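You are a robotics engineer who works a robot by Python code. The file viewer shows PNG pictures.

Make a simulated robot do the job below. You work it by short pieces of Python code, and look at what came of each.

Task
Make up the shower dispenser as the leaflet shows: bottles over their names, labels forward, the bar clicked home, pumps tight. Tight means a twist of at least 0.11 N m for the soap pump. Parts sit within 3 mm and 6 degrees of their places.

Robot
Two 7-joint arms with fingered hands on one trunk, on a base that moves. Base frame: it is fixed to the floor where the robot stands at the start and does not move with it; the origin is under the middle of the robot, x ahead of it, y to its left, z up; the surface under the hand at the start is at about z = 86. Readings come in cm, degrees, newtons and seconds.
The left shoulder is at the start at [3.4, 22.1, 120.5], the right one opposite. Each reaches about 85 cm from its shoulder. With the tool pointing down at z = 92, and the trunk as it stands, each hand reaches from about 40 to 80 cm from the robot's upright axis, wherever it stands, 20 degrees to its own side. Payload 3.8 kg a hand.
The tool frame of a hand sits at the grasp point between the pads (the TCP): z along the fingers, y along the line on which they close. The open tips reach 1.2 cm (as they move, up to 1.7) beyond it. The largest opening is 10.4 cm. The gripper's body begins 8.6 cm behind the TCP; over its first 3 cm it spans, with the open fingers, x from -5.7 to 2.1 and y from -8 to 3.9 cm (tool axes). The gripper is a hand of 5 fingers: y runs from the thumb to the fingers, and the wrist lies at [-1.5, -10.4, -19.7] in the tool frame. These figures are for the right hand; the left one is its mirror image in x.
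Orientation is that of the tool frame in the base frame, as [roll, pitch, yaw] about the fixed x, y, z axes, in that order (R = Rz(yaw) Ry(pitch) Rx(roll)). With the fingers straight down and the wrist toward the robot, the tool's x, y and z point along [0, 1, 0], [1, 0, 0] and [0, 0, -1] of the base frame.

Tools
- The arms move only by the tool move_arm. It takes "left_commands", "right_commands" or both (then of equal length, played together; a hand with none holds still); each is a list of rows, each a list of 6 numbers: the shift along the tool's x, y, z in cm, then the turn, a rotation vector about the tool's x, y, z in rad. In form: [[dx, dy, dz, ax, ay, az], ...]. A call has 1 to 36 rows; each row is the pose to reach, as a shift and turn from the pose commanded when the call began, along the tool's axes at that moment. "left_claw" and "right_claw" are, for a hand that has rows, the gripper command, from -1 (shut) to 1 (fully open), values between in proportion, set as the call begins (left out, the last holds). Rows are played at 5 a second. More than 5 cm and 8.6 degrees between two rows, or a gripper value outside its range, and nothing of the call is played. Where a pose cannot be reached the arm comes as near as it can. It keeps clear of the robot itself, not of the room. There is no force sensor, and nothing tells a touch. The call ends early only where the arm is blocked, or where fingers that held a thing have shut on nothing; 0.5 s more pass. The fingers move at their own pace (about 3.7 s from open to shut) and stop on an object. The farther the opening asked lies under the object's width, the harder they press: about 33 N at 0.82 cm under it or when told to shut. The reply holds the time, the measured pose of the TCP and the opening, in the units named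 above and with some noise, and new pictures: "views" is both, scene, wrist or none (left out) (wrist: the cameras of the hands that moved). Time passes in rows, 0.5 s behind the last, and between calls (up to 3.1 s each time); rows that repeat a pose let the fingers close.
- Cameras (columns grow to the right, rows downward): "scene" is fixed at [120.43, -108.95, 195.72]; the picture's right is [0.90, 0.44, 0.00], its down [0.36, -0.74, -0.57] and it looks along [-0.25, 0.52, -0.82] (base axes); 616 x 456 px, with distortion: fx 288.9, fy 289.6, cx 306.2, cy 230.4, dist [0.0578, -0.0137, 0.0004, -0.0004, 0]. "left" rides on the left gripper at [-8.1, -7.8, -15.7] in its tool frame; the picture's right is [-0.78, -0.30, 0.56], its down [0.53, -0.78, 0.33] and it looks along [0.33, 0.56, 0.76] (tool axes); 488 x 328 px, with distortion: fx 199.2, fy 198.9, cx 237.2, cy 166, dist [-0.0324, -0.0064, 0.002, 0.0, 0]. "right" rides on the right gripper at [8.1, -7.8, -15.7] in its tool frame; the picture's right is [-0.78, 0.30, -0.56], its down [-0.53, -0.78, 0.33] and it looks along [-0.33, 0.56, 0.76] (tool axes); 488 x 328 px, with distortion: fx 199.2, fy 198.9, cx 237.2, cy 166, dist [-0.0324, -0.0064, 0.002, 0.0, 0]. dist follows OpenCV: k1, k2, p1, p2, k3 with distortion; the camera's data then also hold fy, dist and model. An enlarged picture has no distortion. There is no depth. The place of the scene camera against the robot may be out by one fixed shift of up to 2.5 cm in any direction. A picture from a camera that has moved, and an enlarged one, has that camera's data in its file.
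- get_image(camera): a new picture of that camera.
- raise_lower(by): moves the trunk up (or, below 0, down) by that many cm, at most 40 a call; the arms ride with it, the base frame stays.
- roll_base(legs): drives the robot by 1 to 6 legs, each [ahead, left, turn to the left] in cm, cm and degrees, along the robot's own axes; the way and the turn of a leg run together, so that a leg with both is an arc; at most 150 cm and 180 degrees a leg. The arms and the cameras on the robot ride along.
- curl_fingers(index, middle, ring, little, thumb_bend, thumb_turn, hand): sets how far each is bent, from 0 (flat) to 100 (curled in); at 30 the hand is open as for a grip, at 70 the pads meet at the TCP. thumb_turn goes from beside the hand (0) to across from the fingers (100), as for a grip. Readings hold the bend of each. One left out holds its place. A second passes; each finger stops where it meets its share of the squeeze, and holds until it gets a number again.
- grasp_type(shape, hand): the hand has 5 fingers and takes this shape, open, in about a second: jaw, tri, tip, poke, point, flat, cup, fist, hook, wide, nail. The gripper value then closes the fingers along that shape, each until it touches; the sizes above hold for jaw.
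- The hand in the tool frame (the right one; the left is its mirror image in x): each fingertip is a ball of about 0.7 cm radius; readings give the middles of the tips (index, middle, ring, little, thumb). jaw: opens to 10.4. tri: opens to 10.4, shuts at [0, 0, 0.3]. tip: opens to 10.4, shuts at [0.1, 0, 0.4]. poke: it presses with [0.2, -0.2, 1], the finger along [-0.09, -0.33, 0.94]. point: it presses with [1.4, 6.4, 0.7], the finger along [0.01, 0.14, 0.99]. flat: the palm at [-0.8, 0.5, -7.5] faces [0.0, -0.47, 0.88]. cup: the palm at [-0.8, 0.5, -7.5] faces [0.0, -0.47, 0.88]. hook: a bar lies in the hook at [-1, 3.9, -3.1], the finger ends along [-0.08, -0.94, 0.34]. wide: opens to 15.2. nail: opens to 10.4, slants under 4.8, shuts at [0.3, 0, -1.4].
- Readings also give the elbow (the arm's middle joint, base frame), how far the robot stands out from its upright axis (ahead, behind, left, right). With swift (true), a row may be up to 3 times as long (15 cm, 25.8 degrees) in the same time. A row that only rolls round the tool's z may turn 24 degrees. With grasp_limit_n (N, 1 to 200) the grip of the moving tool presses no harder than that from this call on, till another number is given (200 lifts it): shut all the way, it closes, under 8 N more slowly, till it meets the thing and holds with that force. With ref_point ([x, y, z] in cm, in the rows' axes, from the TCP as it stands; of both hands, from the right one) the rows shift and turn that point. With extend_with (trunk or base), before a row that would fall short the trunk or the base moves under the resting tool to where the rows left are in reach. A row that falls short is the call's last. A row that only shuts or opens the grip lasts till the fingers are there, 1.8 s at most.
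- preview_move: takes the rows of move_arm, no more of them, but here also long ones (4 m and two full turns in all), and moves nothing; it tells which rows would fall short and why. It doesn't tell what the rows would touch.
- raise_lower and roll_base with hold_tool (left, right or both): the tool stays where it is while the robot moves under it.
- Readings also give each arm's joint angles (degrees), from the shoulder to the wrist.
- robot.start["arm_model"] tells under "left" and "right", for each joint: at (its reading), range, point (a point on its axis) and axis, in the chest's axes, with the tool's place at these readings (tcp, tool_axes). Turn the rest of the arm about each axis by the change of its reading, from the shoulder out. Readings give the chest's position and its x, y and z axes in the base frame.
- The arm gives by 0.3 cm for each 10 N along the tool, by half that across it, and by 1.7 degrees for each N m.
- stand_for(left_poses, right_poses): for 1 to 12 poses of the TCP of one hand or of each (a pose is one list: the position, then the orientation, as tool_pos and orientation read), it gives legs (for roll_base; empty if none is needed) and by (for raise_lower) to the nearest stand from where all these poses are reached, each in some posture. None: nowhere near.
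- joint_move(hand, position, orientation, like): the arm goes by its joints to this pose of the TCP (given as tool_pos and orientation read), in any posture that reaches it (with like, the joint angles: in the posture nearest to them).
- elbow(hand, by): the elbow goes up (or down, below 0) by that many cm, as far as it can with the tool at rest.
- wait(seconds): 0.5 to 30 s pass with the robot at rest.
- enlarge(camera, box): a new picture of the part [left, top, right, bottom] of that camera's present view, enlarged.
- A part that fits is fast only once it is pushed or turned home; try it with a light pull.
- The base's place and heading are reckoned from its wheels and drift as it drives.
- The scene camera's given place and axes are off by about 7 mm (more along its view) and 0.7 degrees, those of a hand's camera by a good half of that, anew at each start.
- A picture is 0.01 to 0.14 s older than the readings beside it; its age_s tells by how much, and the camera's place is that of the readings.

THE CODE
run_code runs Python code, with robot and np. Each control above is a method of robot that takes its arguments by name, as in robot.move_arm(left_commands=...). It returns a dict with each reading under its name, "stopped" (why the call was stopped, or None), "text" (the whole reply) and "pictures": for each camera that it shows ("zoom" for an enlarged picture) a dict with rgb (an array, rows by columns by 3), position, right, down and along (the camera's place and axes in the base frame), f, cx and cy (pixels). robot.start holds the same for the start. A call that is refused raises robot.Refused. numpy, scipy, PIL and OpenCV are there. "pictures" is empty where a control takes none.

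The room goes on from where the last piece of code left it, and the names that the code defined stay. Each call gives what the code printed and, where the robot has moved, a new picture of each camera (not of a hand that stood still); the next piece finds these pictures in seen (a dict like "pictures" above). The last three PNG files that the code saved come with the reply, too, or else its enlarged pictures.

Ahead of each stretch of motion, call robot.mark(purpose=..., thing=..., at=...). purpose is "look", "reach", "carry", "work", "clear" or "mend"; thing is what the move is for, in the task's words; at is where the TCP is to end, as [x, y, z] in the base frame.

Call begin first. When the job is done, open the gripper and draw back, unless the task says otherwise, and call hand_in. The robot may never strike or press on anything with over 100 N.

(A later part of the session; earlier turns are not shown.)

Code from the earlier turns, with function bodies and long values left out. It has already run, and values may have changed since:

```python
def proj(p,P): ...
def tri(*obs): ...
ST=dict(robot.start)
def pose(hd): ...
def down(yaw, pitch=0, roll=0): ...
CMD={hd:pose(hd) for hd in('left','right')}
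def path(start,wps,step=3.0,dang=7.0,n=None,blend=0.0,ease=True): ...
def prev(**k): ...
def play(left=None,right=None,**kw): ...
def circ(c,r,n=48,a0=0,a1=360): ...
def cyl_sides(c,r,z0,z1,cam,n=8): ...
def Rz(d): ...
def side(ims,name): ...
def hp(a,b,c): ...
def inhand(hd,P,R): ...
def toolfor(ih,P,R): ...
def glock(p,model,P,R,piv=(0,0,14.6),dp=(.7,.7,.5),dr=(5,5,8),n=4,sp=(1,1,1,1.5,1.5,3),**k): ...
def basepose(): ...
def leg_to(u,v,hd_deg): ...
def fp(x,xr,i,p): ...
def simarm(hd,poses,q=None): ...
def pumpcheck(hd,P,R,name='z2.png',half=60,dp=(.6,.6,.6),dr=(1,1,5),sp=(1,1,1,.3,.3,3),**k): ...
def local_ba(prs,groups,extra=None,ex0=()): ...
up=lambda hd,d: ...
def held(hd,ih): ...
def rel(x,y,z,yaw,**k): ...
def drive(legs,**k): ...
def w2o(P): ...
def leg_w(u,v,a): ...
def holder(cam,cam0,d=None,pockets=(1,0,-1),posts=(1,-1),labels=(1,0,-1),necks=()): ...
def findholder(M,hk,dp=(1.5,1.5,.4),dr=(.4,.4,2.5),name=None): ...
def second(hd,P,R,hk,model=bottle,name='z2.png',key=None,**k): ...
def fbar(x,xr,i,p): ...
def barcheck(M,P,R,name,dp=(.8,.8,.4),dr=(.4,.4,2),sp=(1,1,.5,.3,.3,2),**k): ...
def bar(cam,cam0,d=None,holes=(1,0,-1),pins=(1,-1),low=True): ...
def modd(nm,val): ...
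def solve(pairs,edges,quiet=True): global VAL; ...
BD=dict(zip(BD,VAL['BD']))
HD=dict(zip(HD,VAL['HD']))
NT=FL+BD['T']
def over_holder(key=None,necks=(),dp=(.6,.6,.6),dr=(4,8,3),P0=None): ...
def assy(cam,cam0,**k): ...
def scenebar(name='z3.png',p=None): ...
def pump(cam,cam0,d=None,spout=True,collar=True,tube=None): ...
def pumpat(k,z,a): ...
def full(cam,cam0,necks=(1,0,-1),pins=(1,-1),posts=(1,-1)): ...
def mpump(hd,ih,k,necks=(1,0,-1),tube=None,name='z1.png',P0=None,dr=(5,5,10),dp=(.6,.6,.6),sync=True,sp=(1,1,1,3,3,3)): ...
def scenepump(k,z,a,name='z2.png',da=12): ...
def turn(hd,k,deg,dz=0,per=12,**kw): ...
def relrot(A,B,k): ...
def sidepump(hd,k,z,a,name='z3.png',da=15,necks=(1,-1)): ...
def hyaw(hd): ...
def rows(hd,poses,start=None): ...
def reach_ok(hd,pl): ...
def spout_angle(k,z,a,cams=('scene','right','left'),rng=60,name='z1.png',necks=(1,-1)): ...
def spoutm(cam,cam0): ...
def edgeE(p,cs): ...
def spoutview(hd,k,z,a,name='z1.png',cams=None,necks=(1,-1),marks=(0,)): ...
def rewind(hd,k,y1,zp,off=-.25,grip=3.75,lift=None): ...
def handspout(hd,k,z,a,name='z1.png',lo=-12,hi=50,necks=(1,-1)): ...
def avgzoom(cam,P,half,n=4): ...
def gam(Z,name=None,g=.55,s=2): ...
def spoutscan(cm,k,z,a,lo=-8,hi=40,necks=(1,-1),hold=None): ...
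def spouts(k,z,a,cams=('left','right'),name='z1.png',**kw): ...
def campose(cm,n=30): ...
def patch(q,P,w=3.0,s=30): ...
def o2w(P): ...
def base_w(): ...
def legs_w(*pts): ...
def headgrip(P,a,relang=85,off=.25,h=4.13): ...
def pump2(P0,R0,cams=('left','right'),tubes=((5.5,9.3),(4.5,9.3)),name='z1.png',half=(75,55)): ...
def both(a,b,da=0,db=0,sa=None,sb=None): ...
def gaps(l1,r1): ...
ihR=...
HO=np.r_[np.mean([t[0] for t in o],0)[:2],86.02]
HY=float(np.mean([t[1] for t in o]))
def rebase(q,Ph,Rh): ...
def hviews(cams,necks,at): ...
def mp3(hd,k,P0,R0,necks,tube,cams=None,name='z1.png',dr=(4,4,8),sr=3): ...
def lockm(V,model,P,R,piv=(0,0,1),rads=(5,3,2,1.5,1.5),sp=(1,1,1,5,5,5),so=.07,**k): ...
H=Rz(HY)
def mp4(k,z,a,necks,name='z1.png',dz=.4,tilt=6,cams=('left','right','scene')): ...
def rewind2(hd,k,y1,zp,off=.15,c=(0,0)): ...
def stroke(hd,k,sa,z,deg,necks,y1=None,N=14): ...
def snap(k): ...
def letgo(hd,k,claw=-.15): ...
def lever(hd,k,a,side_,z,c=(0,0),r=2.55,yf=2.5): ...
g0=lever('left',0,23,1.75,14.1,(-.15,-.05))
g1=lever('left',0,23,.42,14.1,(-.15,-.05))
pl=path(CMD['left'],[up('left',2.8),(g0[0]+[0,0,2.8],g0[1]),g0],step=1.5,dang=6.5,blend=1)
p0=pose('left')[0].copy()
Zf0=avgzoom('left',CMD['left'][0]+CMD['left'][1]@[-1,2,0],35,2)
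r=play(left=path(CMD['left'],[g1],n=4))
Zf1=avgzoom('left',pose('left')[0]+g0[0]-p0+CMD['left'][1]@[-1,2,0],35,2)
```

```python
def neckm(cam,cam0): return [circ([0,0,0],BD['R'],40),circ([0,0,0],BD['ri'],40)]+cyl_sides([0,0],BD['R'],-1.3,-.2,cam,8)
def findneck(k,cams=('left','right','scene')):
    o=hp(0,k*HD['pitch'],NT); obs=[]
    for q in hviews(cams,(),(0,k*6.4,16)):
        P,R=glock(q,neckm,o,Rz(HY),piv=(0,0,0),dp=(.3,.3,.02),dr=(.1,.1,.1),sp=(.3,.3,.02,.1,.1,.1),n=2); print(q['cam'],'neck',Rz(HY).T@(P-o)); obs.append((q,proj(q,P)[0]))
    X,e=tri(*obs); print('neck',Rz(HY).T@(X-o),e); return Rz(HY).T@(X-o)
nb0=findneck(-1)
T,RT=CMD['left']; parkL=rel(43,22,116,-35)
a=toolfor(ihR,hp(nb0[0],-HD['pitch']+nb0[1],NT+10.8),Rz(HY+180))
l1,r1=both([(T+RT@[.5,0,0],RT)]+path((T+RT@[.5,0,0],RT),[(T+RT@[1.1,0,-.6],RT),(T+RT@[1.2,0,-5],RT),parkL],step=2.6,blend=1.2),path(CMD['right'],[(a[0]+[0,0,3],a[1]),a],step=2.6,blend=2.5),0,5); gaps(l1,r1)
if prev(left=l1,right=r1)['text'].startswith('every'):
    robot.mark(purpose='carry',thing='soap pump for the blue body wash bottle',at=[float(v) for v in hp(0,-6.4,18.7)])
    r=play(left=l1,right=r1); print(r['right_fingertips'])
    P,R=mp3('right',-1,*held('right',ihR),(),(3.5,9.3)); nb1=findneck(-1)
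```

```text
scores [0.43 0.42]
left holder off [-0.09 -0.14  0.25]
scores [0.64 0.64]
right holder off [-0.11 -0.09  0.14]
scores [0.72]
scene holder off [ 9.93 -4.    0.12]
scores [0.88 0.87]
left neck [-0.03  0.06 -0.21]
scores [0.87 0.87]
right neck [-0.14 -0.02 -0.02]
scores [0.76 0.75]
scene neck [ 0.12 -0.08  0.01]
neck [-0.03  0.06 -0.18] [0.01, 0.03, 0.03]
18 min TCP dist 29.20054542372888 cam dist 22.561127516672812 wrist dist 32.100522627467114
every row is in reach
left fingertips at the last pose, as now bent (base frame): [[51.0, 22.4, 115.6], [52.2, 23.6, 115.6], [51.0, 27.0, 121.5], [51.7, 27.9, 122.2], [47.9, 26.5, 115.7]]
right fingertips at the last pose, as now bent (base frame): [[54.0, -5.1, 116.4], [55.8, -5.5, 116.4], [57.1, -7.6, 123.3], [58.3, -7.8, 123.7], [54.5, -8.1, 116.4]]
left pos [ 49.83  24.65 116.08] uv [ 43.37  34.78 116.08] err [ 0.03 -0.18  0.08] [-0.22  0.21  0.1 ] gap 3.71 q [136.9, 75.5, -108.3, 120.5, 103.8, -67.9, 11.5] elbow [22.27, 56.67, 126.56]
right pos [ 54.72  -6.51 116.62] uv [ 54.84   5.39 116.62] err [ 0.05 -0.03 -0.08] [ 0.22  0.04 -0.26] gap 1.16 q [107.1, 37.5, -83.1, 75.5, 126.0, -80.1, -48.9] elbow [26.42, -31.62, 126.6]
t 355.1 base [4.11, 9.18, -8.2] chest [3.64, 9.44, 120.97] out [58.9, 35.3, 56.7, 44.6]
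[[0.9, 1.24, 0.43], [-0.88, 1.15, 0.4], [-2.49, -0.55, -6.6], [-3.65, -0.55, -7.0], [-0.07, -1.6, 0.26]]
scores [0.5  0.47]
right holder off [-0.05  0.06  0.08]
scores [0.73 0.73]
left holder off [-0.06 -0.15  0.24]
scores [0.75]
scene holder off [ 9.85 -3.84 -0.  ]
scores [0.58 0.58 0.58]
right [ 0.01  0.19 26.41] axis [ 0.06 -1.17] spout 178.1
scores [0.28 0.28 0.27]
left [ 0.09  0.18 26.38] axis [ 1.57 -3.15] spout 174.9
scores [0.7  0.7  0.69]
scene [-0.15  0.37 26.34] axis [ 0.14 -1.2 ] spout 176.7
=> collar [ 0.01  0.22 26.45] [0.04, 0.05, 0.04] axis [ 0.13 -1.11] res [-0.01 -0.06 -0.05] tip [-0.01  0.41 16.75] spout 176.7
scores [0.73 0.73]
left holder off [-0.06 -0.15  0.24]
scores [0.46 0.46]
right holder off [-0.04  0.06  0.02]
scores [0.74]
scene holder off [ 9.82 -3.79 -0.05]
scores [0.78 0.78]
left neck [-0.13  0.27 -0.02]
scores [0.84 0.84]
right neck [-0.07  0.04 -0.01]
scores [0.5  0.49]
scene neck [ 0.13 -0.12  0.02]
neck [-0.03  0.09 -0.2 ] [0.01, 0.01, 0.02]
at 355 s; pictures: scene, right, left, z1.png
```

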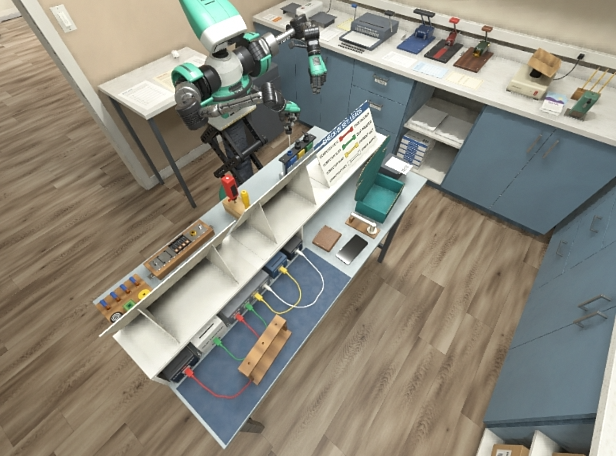

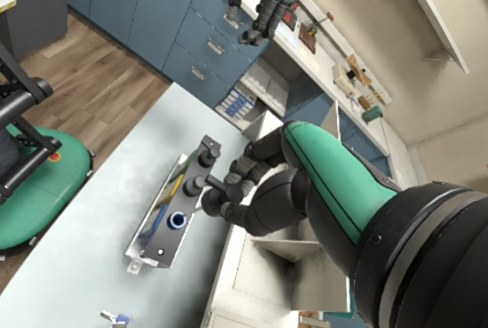

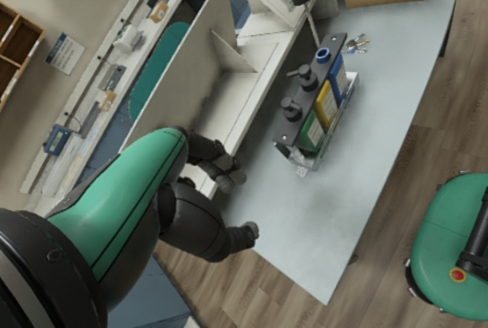

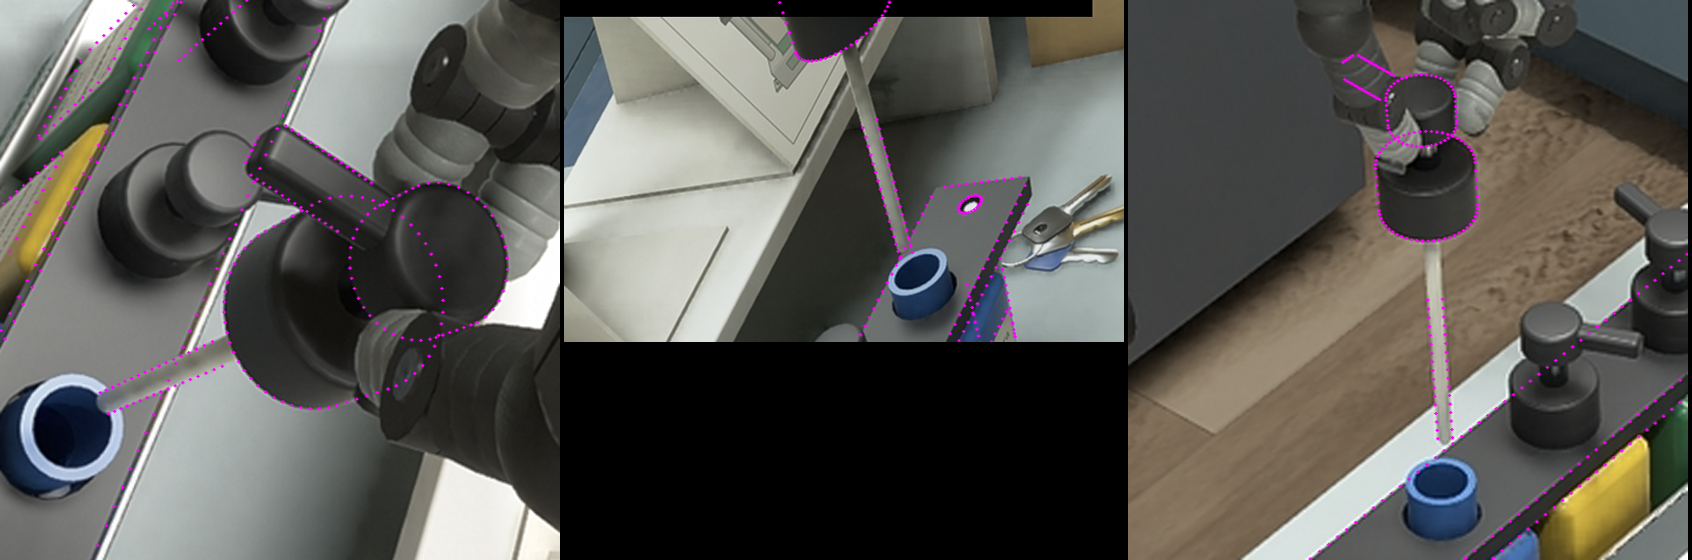

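```python
nb=np.array([-.03,.08]); ihR=inhand('right',P,R@Rz(1.0))
at=lambda z,a=180:(hp(nb[0],-HD['pitch']+nb[1],z),Rz(HY+a))
pl=path(CMD['right'],[toolfor(ihR,*at(NT+10.1)),toolfor(ihR,*at(NT+.3))],step=1.6)
r=play(right=pl); print(r['right_fingertips'])
P,R=mp4(-1,NT+.3,180,(),tilt=1.5,dz=.25,cams=('right','left','scene'))
```

```text
right pos [ 54.68  -6.58 106.28] uv [ 54.82   5.32 106.28] err [ 0.06 -0.06 -0.06] [-0.09 -0.09 -0.11] gap 1.16 q [96.5, 40.0, -84.1, 81.1, 120.3, -73.1, -54.2] elbow [26.07, -33.18, 121.63]
t 357.6 base [4.11, 9.18, -8.2] chest [3.64, 9.44, 120.97] out [59.3, 35.3, 56.7, 45.6]
[[0.9, 1.24, 0.43], [-0.87, 0.97, 0.41], [-2.49, -0.55, -6.6], [-3.65, -0.55, -7.0], [-0.03, -1.53, 0.28]]
scores [0.51 0.51]
right holder off [-0.09  0.01  0.18]
scores [0.72 0.72]
left holder off [-0.05 -0.16  0.23]
scores [0.69]
scene holder off [ 9.82 -3.8  -0.05]
scores [0.61 0.61 0.61 0.61]
right [ 0.09  0.08 15.98] [-0.05  0.63] -179.2
scores [0.59 0.58 0.58 0.58]
left [ 0.07  0.01 16.15] [0.46 0.19] -179.8
scores [0.55 0.55 0.54 0.54]
scene [-0.25  0.31 15.87] [-0.05 -0.15] -177.2
=> collar [ 0.03  0.02 16.17] axis [0.01 0.22] head [ 0.03  0.04 20.17] [0.03, 0.03, 0.02] [0.03, 0.05, 0.03]
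at 358 s; pictures: scene, right, z1.png
```

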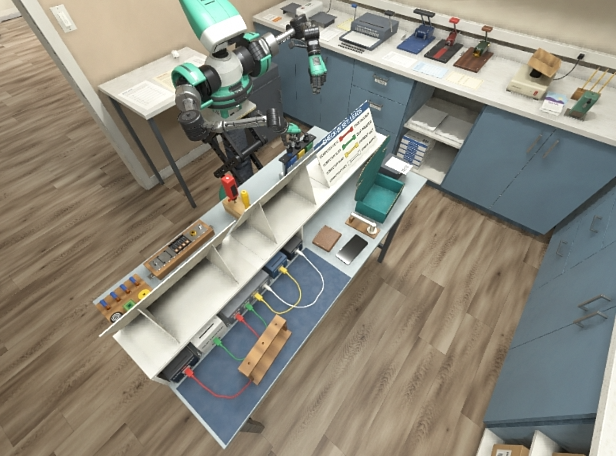

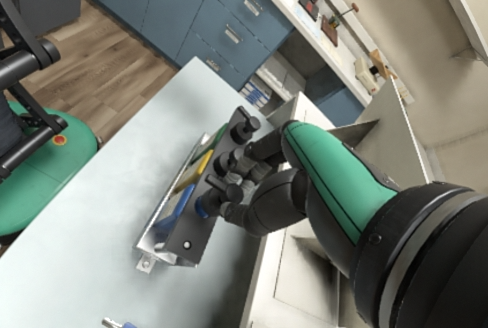

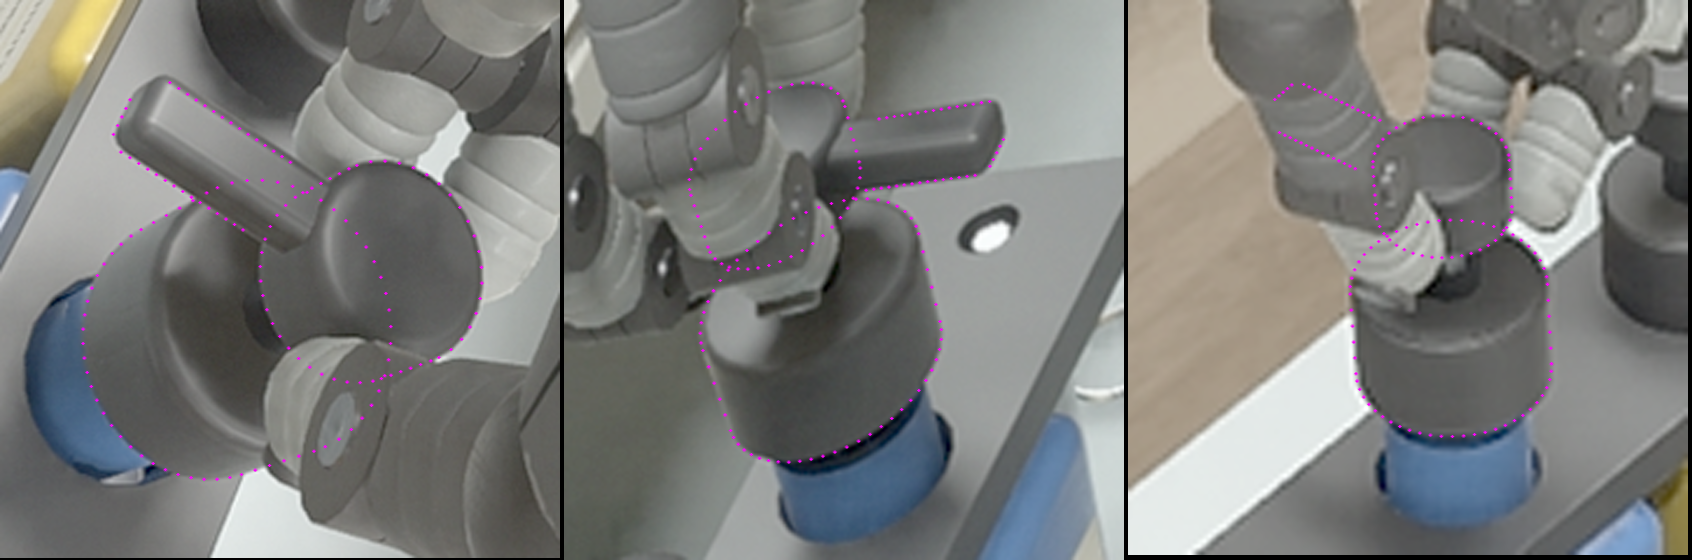

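```python
T,RT=CMD['right']; e0=(pose('right')[0]-T)[2]
r=play(right=[(T+H@[-.06,.06,-d],RT) for d in(.15,.45,.8,1.15)]); e1=(pose('right')[0]-CMD['right'][0])[2]
if e1-e0<.2:
    r=play(right=[(T+H@[-.06,.06,-d],RT) for d in(1.45,1.72,1.9)]); print(r['right_fingertips'])
P,R=mp4(-1,pose('right')[0][2]-106.28+16.15,180,(),tilt=2.5,dz=.3,cams=('right','left','scene'))
```

```text
right pos [ 54.76  -6.53 105.26] uv [ 54.88   5.38 105.26] err [ 0.19 -0.07  0.07] [-0.09 -0.09 -0.11] gap 1.16 q [96.3, 40.2, -85.7, 81.5, 120.7, -71.6, -54.9] elbow [26.22, -32.77, 121.75]
t 358.8 base [4.11, 9.18, -8.2] chest [3.63, 9.44, 121.02] out [59.2, 35.3, 56.7, 45.6]
right pos [ 54.57  -6.43 104.8 ] uv [ 54.68   5.44 104.8 ] err [0.   0.03 0.36] [-0.1  -0.19 -0.11] gap 1.16 q [95.7, 40.4, -85.7, 81.8, 120.4, -71.0, -55.1] elbow [26.02, -32.95, 121.57]
t 359.7 base [4.11, 9.18, -8.2] chest [3.42, 9.34, 120.96] out [59.1, 35.3, 56.7, 45.7]
[[0.9, 1.24, 0.43], [-0.87, 0.97, 0.41], [-2.49, -0.55, -6.6], [-3.65, -0.55, -7.0], [-0.03, -1.53, 0.28]]
scores [0.5 0.5]
right holder off [-0.08  0.04  0.17]
scores [0.67 0.67]
left holder off [-0.07 -0.13  0.25]
scores [0.69]
scene holder off [ 9.84 -3.84 -0.  ]
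scores [0.48 0.47 0.47 0.47]
right [-0.08  0.05 14.45] [0.78 2.  ] -179.5
scores [0.64 0.64 0.64 0.63]
left [ 0.06 -0.07 14.41] [ 0.41 -0.14] -179.8
scores [0.63 0.63 0.63 0.63]
scene [-0.27  0.3  14.41] [-0.37  0.07] 173.7
=> collar [-0.09  0.07 14.6 ] axis [-0.05  0.64] head [-0.09  0.12 18.61] [0.08, 0.04, 0.05] [0.03, 0.04, 0.03]
at 360 s; pictures: scene, right, z1.png
```

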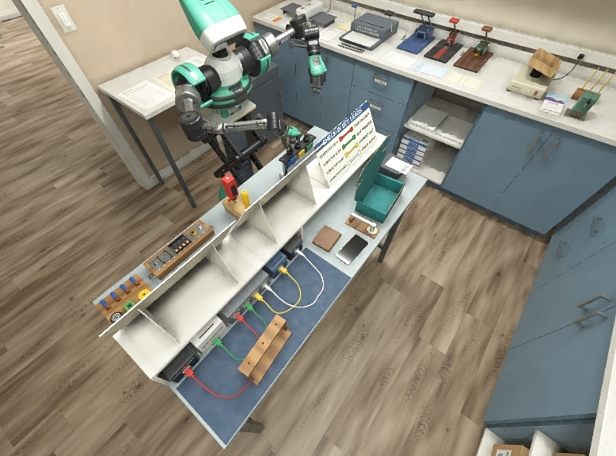

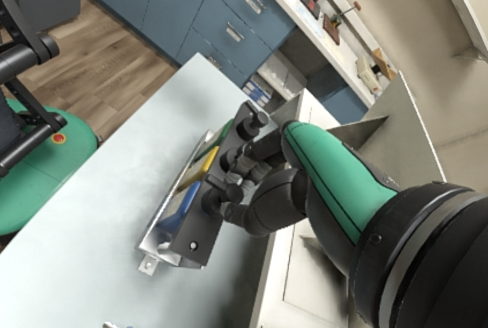

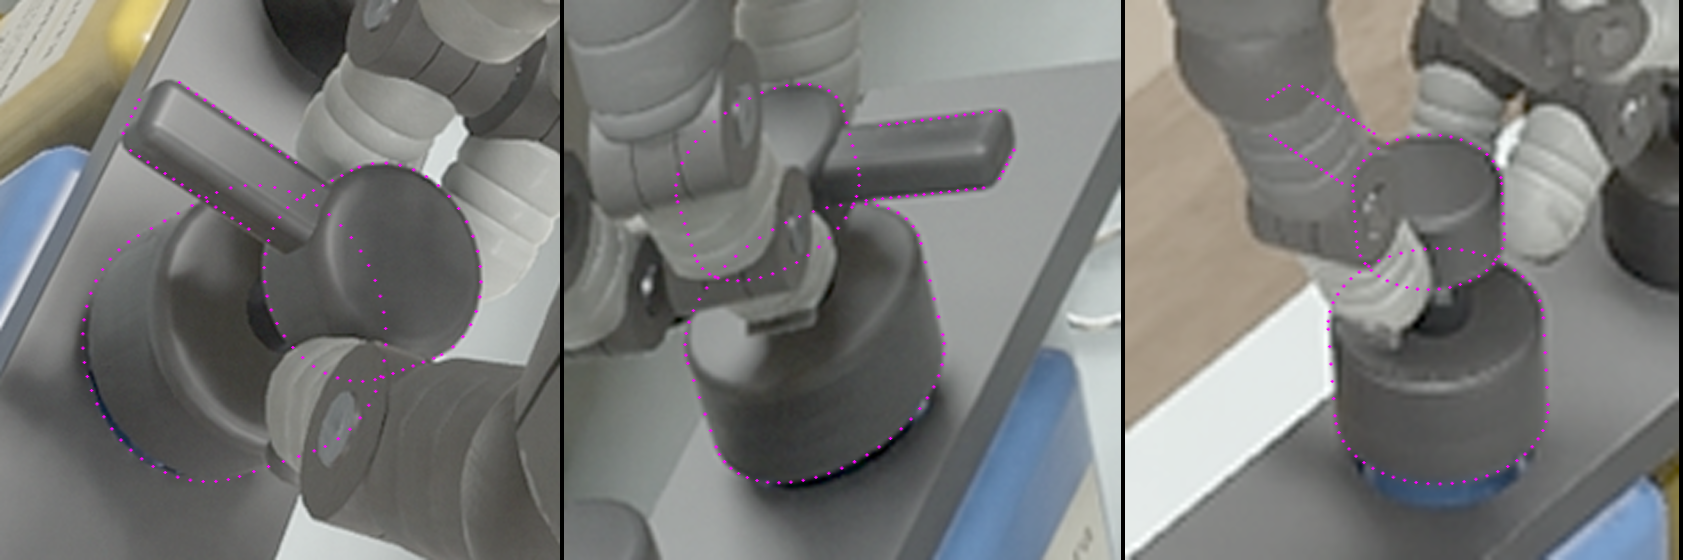

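```python
robot.mark(purpose='work',thing='soap pump on the blue body wash bottle',at=[float(v) for v in hp(0,-6.4,18.3)])
print(hyaw('right'),H.T@(held('right',ihR)[0]-hp(0,-6.4,0))); turn('right',-1,-184,0,per=15)
r=play(right=[CMD['right']],right_claw=-.15)
b,im=spoutscan('right',-1,14.45,-4,lo=-10,hi=25,necks=()); side([im],'z2.png'); sa=b
P,R=mp4(-1,14.45,sa,(),tilt=2,dz=.3,cams=('right','left','scene'))
```

```text
92.18654858788773 [-0.09  0.14 14.19]
right pos [ 54.44  -6.5  104.55] uv [ 54.57   5.34 104.55] err [-0.07  0.08  0.11] [-0.02  0.   -0.21] gap 1.22 q [114.0, 8.3, -111.9, 72.1, 94.7, -111.9, 147.1] elbow [31.9, -18.33, 129.15]
t 363.2 base [4.1, 9.18, -8.2] chest [3.61, 9.39, 120.82] out [56.1, 35.3, 56.7, 35.2]
[[0.9, 1.24, 0.43], [-0.87, 1.08, 0.39]] [-0.09, -1.52, 0.31]
right pos [ 54.64  -6.57 104.58] uv [ 54.78   5.32 104.58] err [0.13 0.01 0.14] [ 0.15 -0.23 -0.01] gap 4.33 q [114.0, 8.4, -111.9, 72.1, 94.5, -111.8, 147.0] elbow [31.9, -18.33, 129.15]
t 365.1 base [4.11, 9.18, -8.2] chest [3.53, 9.23, 120.91] out [56.2, 35.3, 56.7, 35.2]
scores [0.41 0.41]
scores [0.55 0.55]
right holder [ 0.05 -0.05  0.12] 0.05 pump [-0.05  0.04 14.45] spout -1.5 lag 2.5 score 0.72 next 0.19
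scores [0.41 0.41]
right holder off [ 0.1  -0.14  0.12]
scores [0.68 0.68]
left holder off [ 0.11 -0.08  0.1 ]
scores [0.69]
scene holder off [ 9.86 -3.8  -0.02]
scores [0.6  0.6  0.6  0.59]
right [-0.05  0.03 14.44] [-0.51  0.14] -0.6
scores [0.73 0.73 0.73 0.73]
left [ 0.13 -0.2  14.21] [ 0.26 -0.5 ] -3.1
scores [0.58 0.58 0.57 0.57]
scene [-0.13  0.18 14.19] [-2.7   2.72] -2.3
=> collar [-0.01  0.01 14.46] axis [-0.61  0.88] head [-0.06  0.07 18.5 ] [0.04, 0.02, 0.04] [0.01, 0.01, 0.01]
at 365 s; pictures: scene, right, z2.png, z1.png
```

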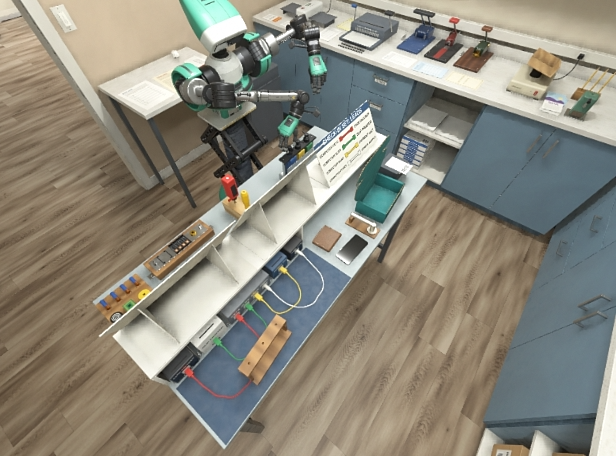

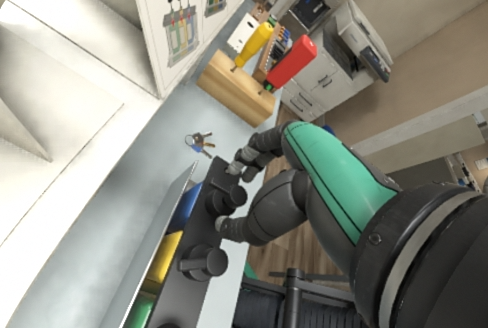

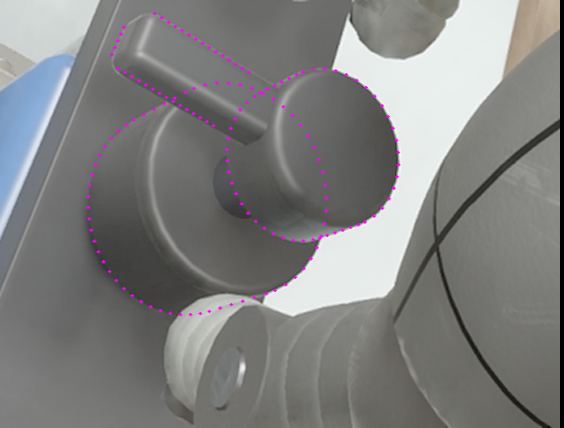

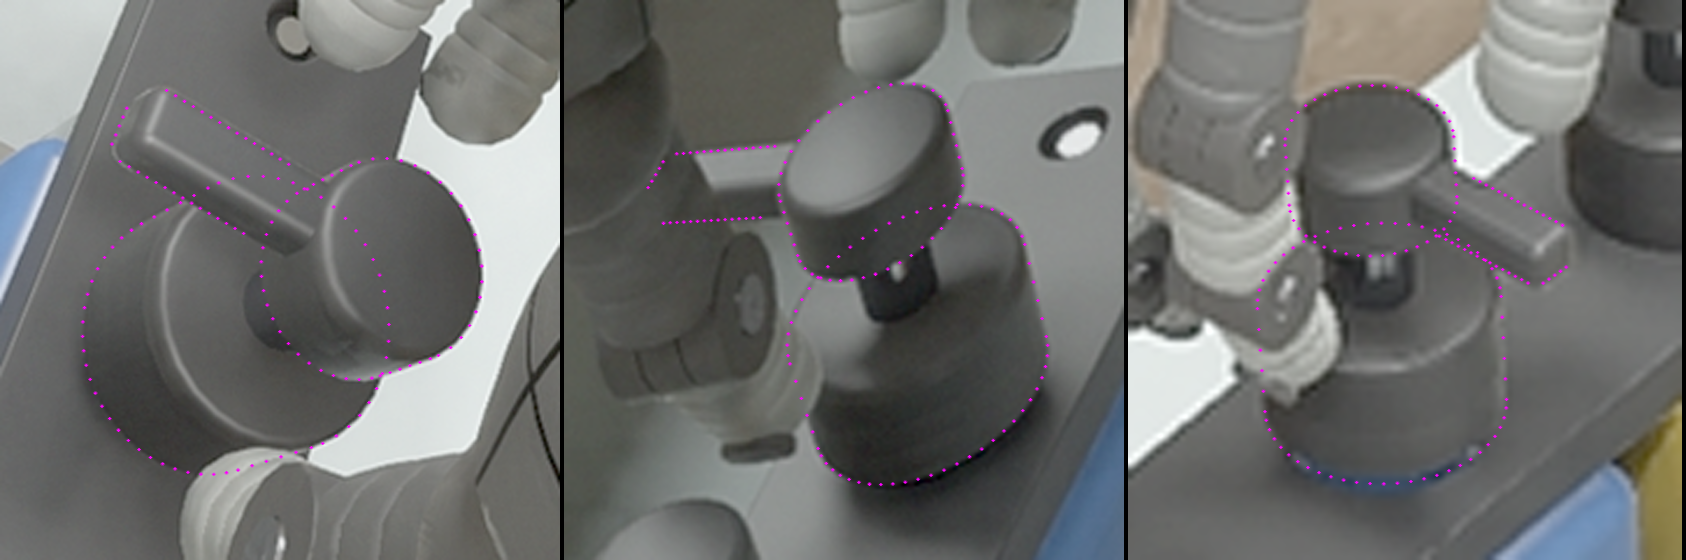

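```python
def stroke(hd,k,sa,z,deg,necks,N=14):
    play(**{hd:[CMD[hd]],hd+'_claw':-1},grasp_limit_n=N); turn(hd,k,-deg,-.14*deg/180,per=15)
    play(**{hd:[CMD[hd]],hd+'_claw':-.22}); z-=.14*deg/180
    b,im=spoutscan(hd,k,z,sa-deg,lo=-10,hi=25,necks=necks); return b,z,im
ims=[]; z=14.46; sa=-1.5
pl=rewind2('right',-1,100,z,c=(-.03,.05))
if reach_ok('right',pl):
    r=play(right=pl,right_claw=-.22)
    p,P,R=pumpcheck('right',*pumpat(-1,z+.15,HY+sa),name='z3.png'); d=inhand('right',P,R)[0]
    if np.hypot(d[0],d[1]+.15)<.4 and abs(d[2]-4.1)<.45:
        for i in range(2):
            b,z,im=stroke('right',-1,sa,z,183,()); ims.append(im); lag=b-(sa-183); sa=(b+180)%360-180
            if abs(lag)>14: print('unexpected lag'); break
            r=play(right=rewind2('right',-1,100,z,c=(-.03,.05)))
            if r['stopped']: break
        side(ims,'z2.png'); print(sa,z)
    P,R=mp4(-1,z,sa,(),tilt=1.5,cams=('right','left','scene'))
```

```text
every row is in reach
right pos [ 54.58  -6.28 104.65] uv [ 54.66   5.59 104.65] err [0.07 0.04 0.07] [ 0.19  0.21 -0.02] gap 3.99 q [100.3, 36.6, -92.7, 76.5, 127.5, -74.3, -64.7] elbow [27.09, -31.49, 123.12]
t 368.6 base [4.1, 9.18, -8.2] chest [3.58, 9.38, 121.05] out [60.9, 35.3, 56.7, 44.0]
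scores [0.53 0.53 0.53 0.52]
pump [ 54.65   5.25 100.91] [-1.34  0.81 -6.59] collar mid in tool [ 0.   -0.27  2.73]
right pos [ 54.56  -6.26 104.58] uv [ 54.63   5.6  104.58] err [0.05 0.06 0.  ] [ 0.19  0.21 -0.02] gap 1.33 q [100.3, 36.7, -92.5, 76.5, 127.4, -74.4, -64.6] elbow [26.92, -31.69, 122.79]
t 370.5 base [4.11, 9.18, -8.2] chest [3.56, 9.29, 120.99] out [61.0, 35.3, 56.7, 44.0]
right pos [ 54.51  -6.57 104.65] uv [ 54.65   5.29 104.65] err [-0.05  0.15  0.21] [-0.1   0.   -0.02] gap 1.28 q [117.0, 11.3, -113.8, 78.9, 93.2, -106.5, 141.8] elbow [31.18, -19.74, 130.54]
t 373.9 base [4.11, 9.18, -8.2] chest [3.62, 9.39, 120.8] out [55.1, 35.3, 56.7, 35.2]
[[0.86, 1.22, 0.46], [-0.89, 1.07, 0.36]] [0.04, -1.7, 0.31]
right pos [ 54.42  -6.77 104.41] uv [ 54.6    5.07 104.41] err [-0.14 -0.05 -0.03] [0.2  0.4  0.08] gap 3.98 q [116.9, 11.4, -113.7, 78.9, 93.4, -106.5, 141.7] elbow [31.12, -20.0, 130.59]
t 375.6 base [4.11, 9.18, -8.2] chest [3.62, 9.4, 120.8] out [55.1, 35.3, 56.7, 35.2]
scores [0.37 0.36]
scores [0.6  0.59]
right holder [0.05 0.   0.26] 0.08 pump [-0.06 -0.   14.32] spout -178.5 lag 6.0 score 0.4 next 0.23
right pos [ 54.46  -6.48 104.44] uv [ 54.58   5.37 104.44] err [-0.05 -0.16  0.  ] [0.1  0.   0.08] gap 3.98 q [100.0, 36.8, -92.7, 76.6, 127.4, -74.1, -65.2] elbow [26.91, -31.63, 123.14]
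t 379.2 base [4.11, 9.18, -8.2] chest [3.52, 9.24, 121.23] out [60.9, 35.3, 56.7, 44.1]
right pos [ 54.51  -6.5  104.46] uv [ 54.63   5.36 104.46] err [-0.   -0.18  0.02] [ 0.1   0.   -0.02] gap 1.29 q [100.1, 36.9, -92.7, 76.7, 127.3, -74.1, -65.1] elbow [26.91, -31.63, 123.14]
t 381.3 base [4.11, 9.18, -8.2] chest [3.56, 9.27, 121.11] out [60.9, 35.3, 56.7, 44.1]
right pos [ 54.63  -6.79 104.33] uv [ 54.81   5.1  104.33] err [ 0.07 -0.07  0.03] [-0.1  -0.4   0.18] gap 1.2 q [116.0, 12.0, -112.7, 79.4, 91.8, -106.8, 142.2] elbow [31.06, -20.24, 130.08]
t 384.7 base [4.11, 9.18, -8.2] chest [3.4, 9.42, 120.84] out [55.1, 35.3, 56.7, 35.2]
[[1.04, 1.06, 0.43], [-0.92, 1.01, 0.25]] [-0.08, -1.73, 0.27]
right pos [ 54.57  -6.79 104.31] uv [ 54.76   5.09 104.31] err [ 0.01 -0.07  0.01] [ 0.4  -0.    0.08] gap 4.08 q [115.8, 11.8, -112.5, 78.8, 92.0, -106.9, 141.8] elbow [31.17, -20.19, 130.24]
t 386.3 base [4.11, 9.18, -8.2] chest [3.58, 9.4, 120.9] out [55.2, 35.3, 56.7, 35.2]
scores [0.38 0.35]
scores [0.15 0.15]
right holder [ 0.04 -0.59  0.25] 0.0 pump [-0.25 -0.12 14.42] spout -342.5 lag 19.0 score 0.21 next 0.2
unexpected lag
17.5 14.175333333333334
scores [0.36 0.36]
right holder off [ 0.01 -0.01  0.24]
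scores [0.65 0.65]
left holder off [ 0.11 -0.09  0.09]
scores [0.69]
scene holder off [ 9.85 -3.79 -0.03]
scores [0.51 0.51 0.51 0.51]
right [-0.14 -0.01 14.1 ] [0.23 0.28] 18.8
scores [0.56 0.56 0.56 0.55]
left [ 0.09 -0.26 13.82] [ 0.4  -0.88] 11.7
scores [0.67 0.66 0.66 0.66]
scene [-0.22  0.17 14.08] [-0.44 -0.17] 7.9
=> collar [-0.12  0.06 14.18] axis [-0.1  -0.07] head [-0.13  0.05 18.18] [0.02, 0.02, 0.02] [0.03, 0.01, 0.03]
at 386 s; pictures: scene, right, z3.png, z2.png, z1.png
```

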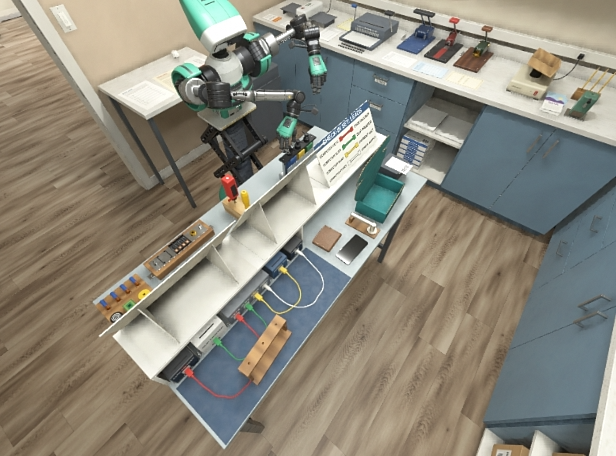

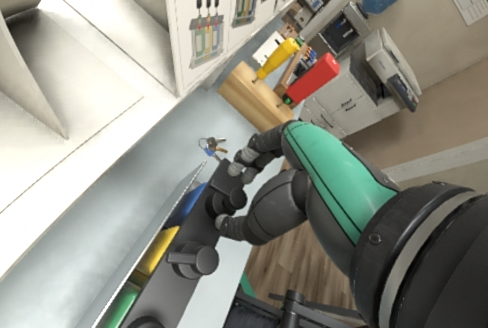

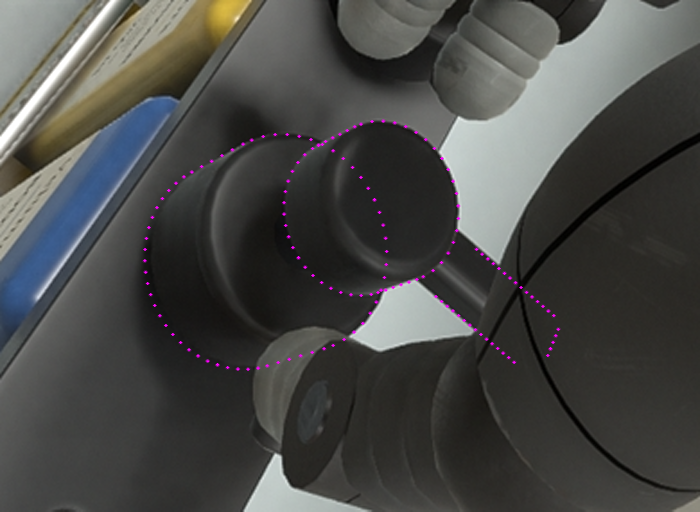

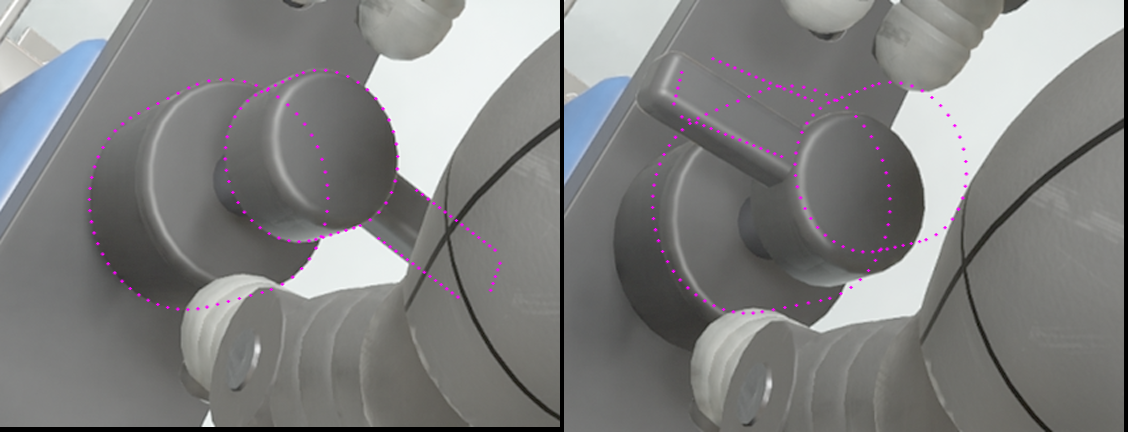

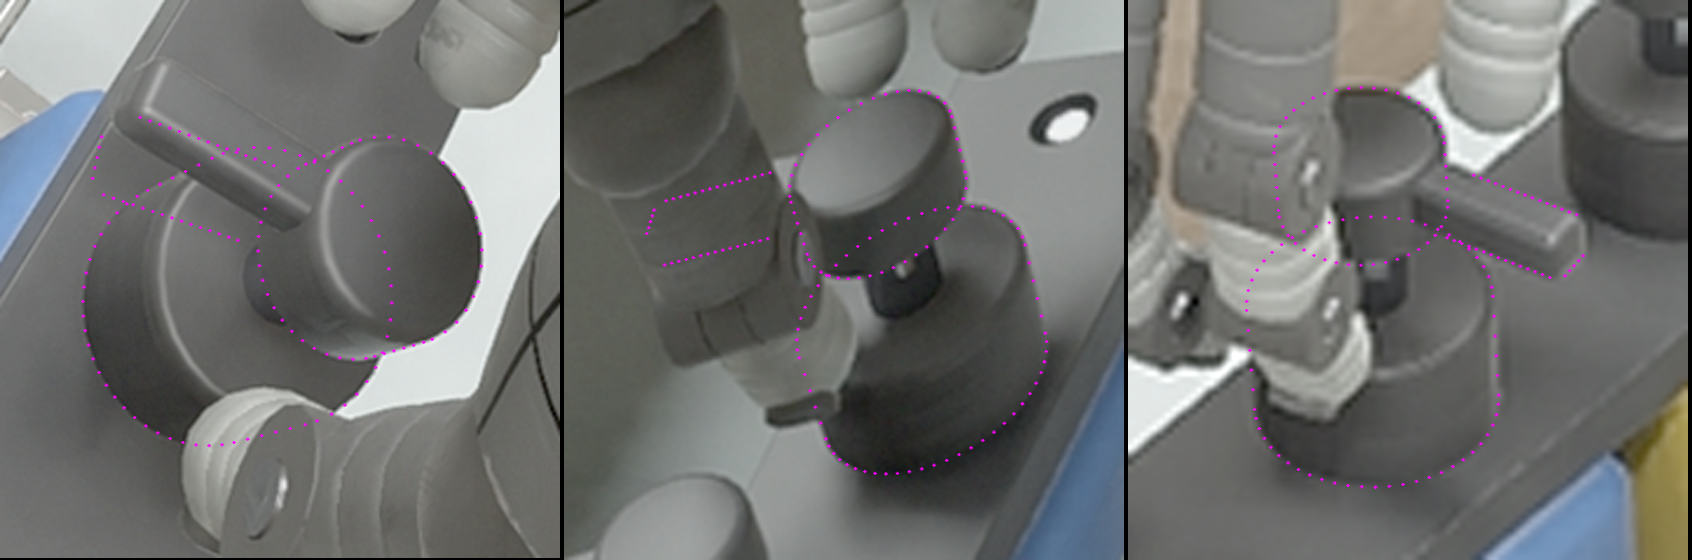

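```python
pl=rewind2('right',-1,110,14.18,c=(-.08,.05))
if reach_ok('right',pl):
    r=play(right=pl)
    if not r['stopped']:
        play(right=[CMD['right']],right_claw=-1,grasp_limit_n=14); turn('right',-1,-200,-.1,per=14)
        play(right=[CMD['right']],right_claw=-.3); print(ST['right_fingertips'])
        P,R=mp4(-1,14.08,181,(),tilt=1.5,cams=('right','left','scene'))
        print(spouts(-1,14.05,180,lo=-15,hi=15,necks=(),cams=('left','right'),name='z2.png'))
```

```text
every row is in reach
right pos [ 54.43  -6.2  104.28] uv [ 54.49   5.63 104.28] err [-0.01  0.11 -0.02] [ 0.41 -0.01 -0.22] gap 4.08 q [98.4, 33.2, -90.1, 71.3, 128.0, -81.4, -74.0] elbow [28.17, -29.94, 122.23]
t 389.8 base [4.11, 9.18, -8.2] chest [3.57, 9.4, 120.89] out [62.7, 35.3, 56.7, 42.3]
right pos [ 54.49  -6.26 104.4 ] uv [ 54.56   5.59 104.4 ] err [0.05 0.05 0.1 ] [ 0.04 -0.2  -0.02] gap 1.59 q [98.6, 33.3, -90.1, 71.6, 127.7, -81.4, -73.9] elbow [28.32, -30.14, 122.34]
t 392.1 base [4.11, 9.18, -8.2] chest [3.58, 9.39, 120.89] out [62.6, 35.3, 56.7, 42.3]
right pos [ 54.52  -6.74 104.29] uv [ 54.7    5.12 104.29] err [-0.05  0.01  0.09] [ 0.1  -0.01  0.28] gap 1.32 q [114.5, 10.1, -112.1, 74.7, 94.2, -109.6, 146.3] elbow [31.74, -19.54, 129.52]
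t 396.0 base [4.11, 9.18, -8.2] chest [3.57, 9.38, 120.89] out [55.7, 35.3, 56.7, 35.2]
[[0.89, 1.09, 0.3], [-0.9, 1.07, 0.45]] [-0.32, -1.54, 0.12]
right pos [ 54.52  -6.65 104.24] uv [ 54.68   5.21 104.24] err [-0.05  0.1   0.04] [0.21 0.07 0.18] gap 3.78 q [114.5, 10.3, -112.0, 74.8, 94.4, -109.6, 146.3] elbow [31.8, -19.72, 129.27]
t 397.7 base [4.11, 9.18, -8.2] chest [3.58, 9.4, 120.89] out [55.7, 35.3, 56.7, 35.2]
[[0.89, 2.49, 0.45], [-0.84, 2.53, 0.38], [-2.51, -0.55, -5.72], [-3.63, -0.77, -6.28], [-0.01, -2.56, 0.31]]
scores [0.38 0.37]
right holder off [0.11 0.   0.15]
scores [0.65 0.65]
left holder off [ 0.11 -0.09  0.07]
scores [0.68]
scene holder off [ 9.86 -3.82 -0.01]
scores [0.55 0.54 0.53 0.52]
right [ 0.08 -0.14 13.99] [ 0.84 -0.2 ] -178.9
scores [0.66 0.66 0.66 0.65]
left [ 0.27 -0.24 13.87] [ 1.   -0.79] -169.5
scores [0.64 0.63 0.62 0.62]
scene [-0.04  0.2  13.88] [-0.67  0.84] -179.1
=> collar [ 0.14 -0.04 14.14] axis [0.54 0.04] head [ 0.18 -0.04 18.15] [0.04, 0.03, 0.03] [0.05, 0.04, 0.04]
scores [0.65 0.65]
scores [0.6 0.6]
left holder [0.04 0.   0.07] 0.25 pump [ 0.28 -0.24 13.87] spout 192.5 lag 12.5 score 0.61 next 0.22
scores [0.38 0.37]
scores [0.61 0.6 ]
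right holder [ 0.17 -0.03  0.13] 0.06 pump [ 0.12 -0.04 14.11] spout 192.0 lag 12.0 score 0.52 next 0.21
[np.float64(192.5), np.float64(192.0)]
at 398 s; pictures: scene, right, z1.png, z2.png
```

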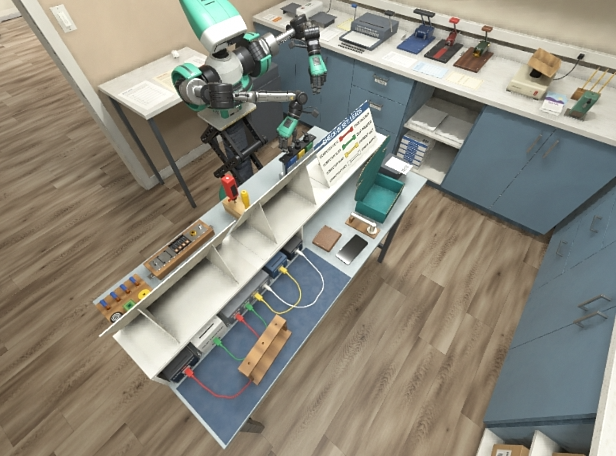

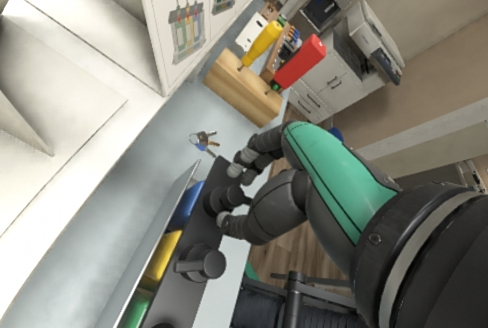

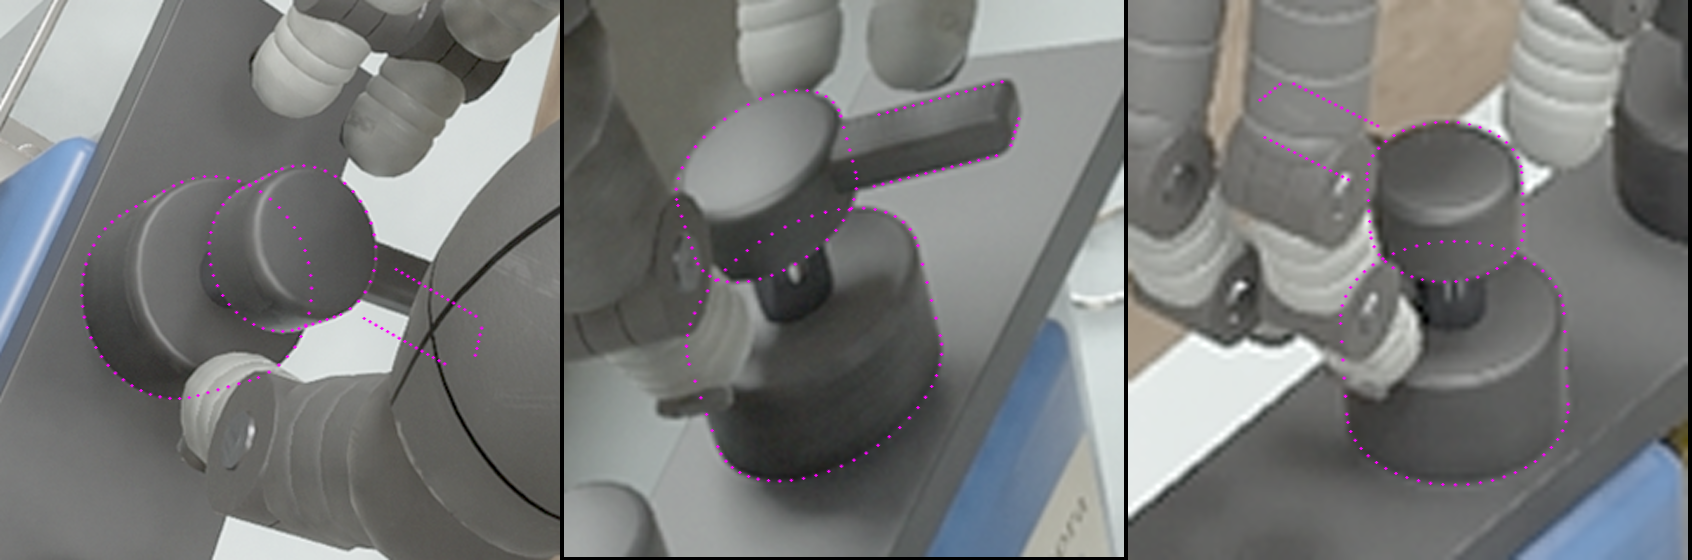

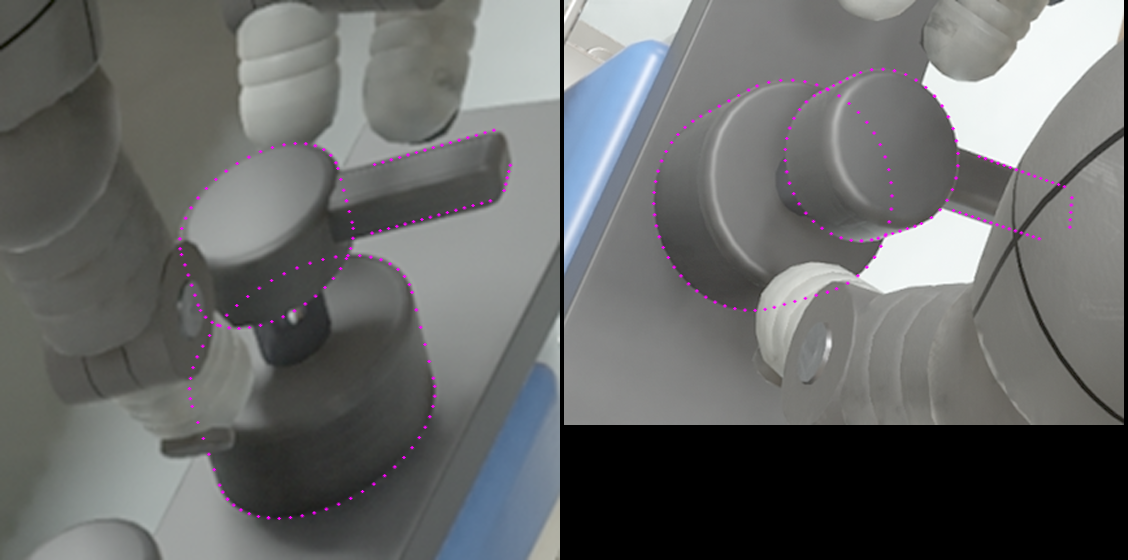

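```python
T,RT=CMD['right']; z=T[2]-HO[2]; y=-HD['pitch']
g1=(hp(-3.3,y+2.0,z),RT); pl=path(CMD['right'],[(hp(-3.3,y+.1,z),RT),g1],step=.8,blend=.5)
if reach_ok('right',pl):
    robot.mark(purpose='work',thing='soap pump on the blue body wash bottle',at=[float(v) for v in g1[0]])
    e0=pose('right')[0]-T; r=play(right=pl,grasp_limit_n=30); print(r['right_fingertips'],'give',H.T@(pose('right')[0]-g1[0]-e0))
    print(spouts(-1,14.05,180,lo=-15,hi=15,necks=(),cams=('left','right','scene')))
```

```text
every row is in reach
right pos [ 51.55  -4.29 104.21] uv [ 51.27   6.88 104.21] err [ 0.02 -0.19  0.01] [ 0.11  0.09 -0.32] gap 3.87 q [118.3, 8.7, -114.4, 81.1, 100.8, -108.3, 153.0] elbow [31.36, -18.8, 131.14]
t 400.0 base [4.11, 9.17, -8.2] chest [3.56, 9.35, 120.88] out [52.2, 35.3, 56.6, 35.2]
[[0.97, 2.9, 0.39], [-0.84, 2.53, 0.38], [-2.47, -0.66, -5.47], [-3.61, -0.84, -6.21], [-0.01, -2.56, 0.31]] give [ 0.1  -0.28 -0.03]
scores [0.65 0.65]
scores [0.33 0.32]
left holder [ 0.01 -0.17  0.08] 0.04 pump [ 0.21 -0.05 14.  ] spout 191.5 lag 11.5 score 0.79 next 0.18
scores [0.5 0.5]
scores [0.59 0.59]
right holder [0.23 0.11 0.28] 0.08 pump [ 0.07  0.1  14.06] spout 191.0 lag 11.0 score 0.81 next 0.16
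scores [0.72 0.72]
scene holder [ 9.89 -3.98  0.12] -4.95 pump [ 0.17  0.17 14.26] spout 188.5 lag 8.5 score 0.67 next 0.32
[np.float64(191.5), np.float64(191.0), np.float64(188.5)]
at 400 s; pictures: scene, right, z1.png
```

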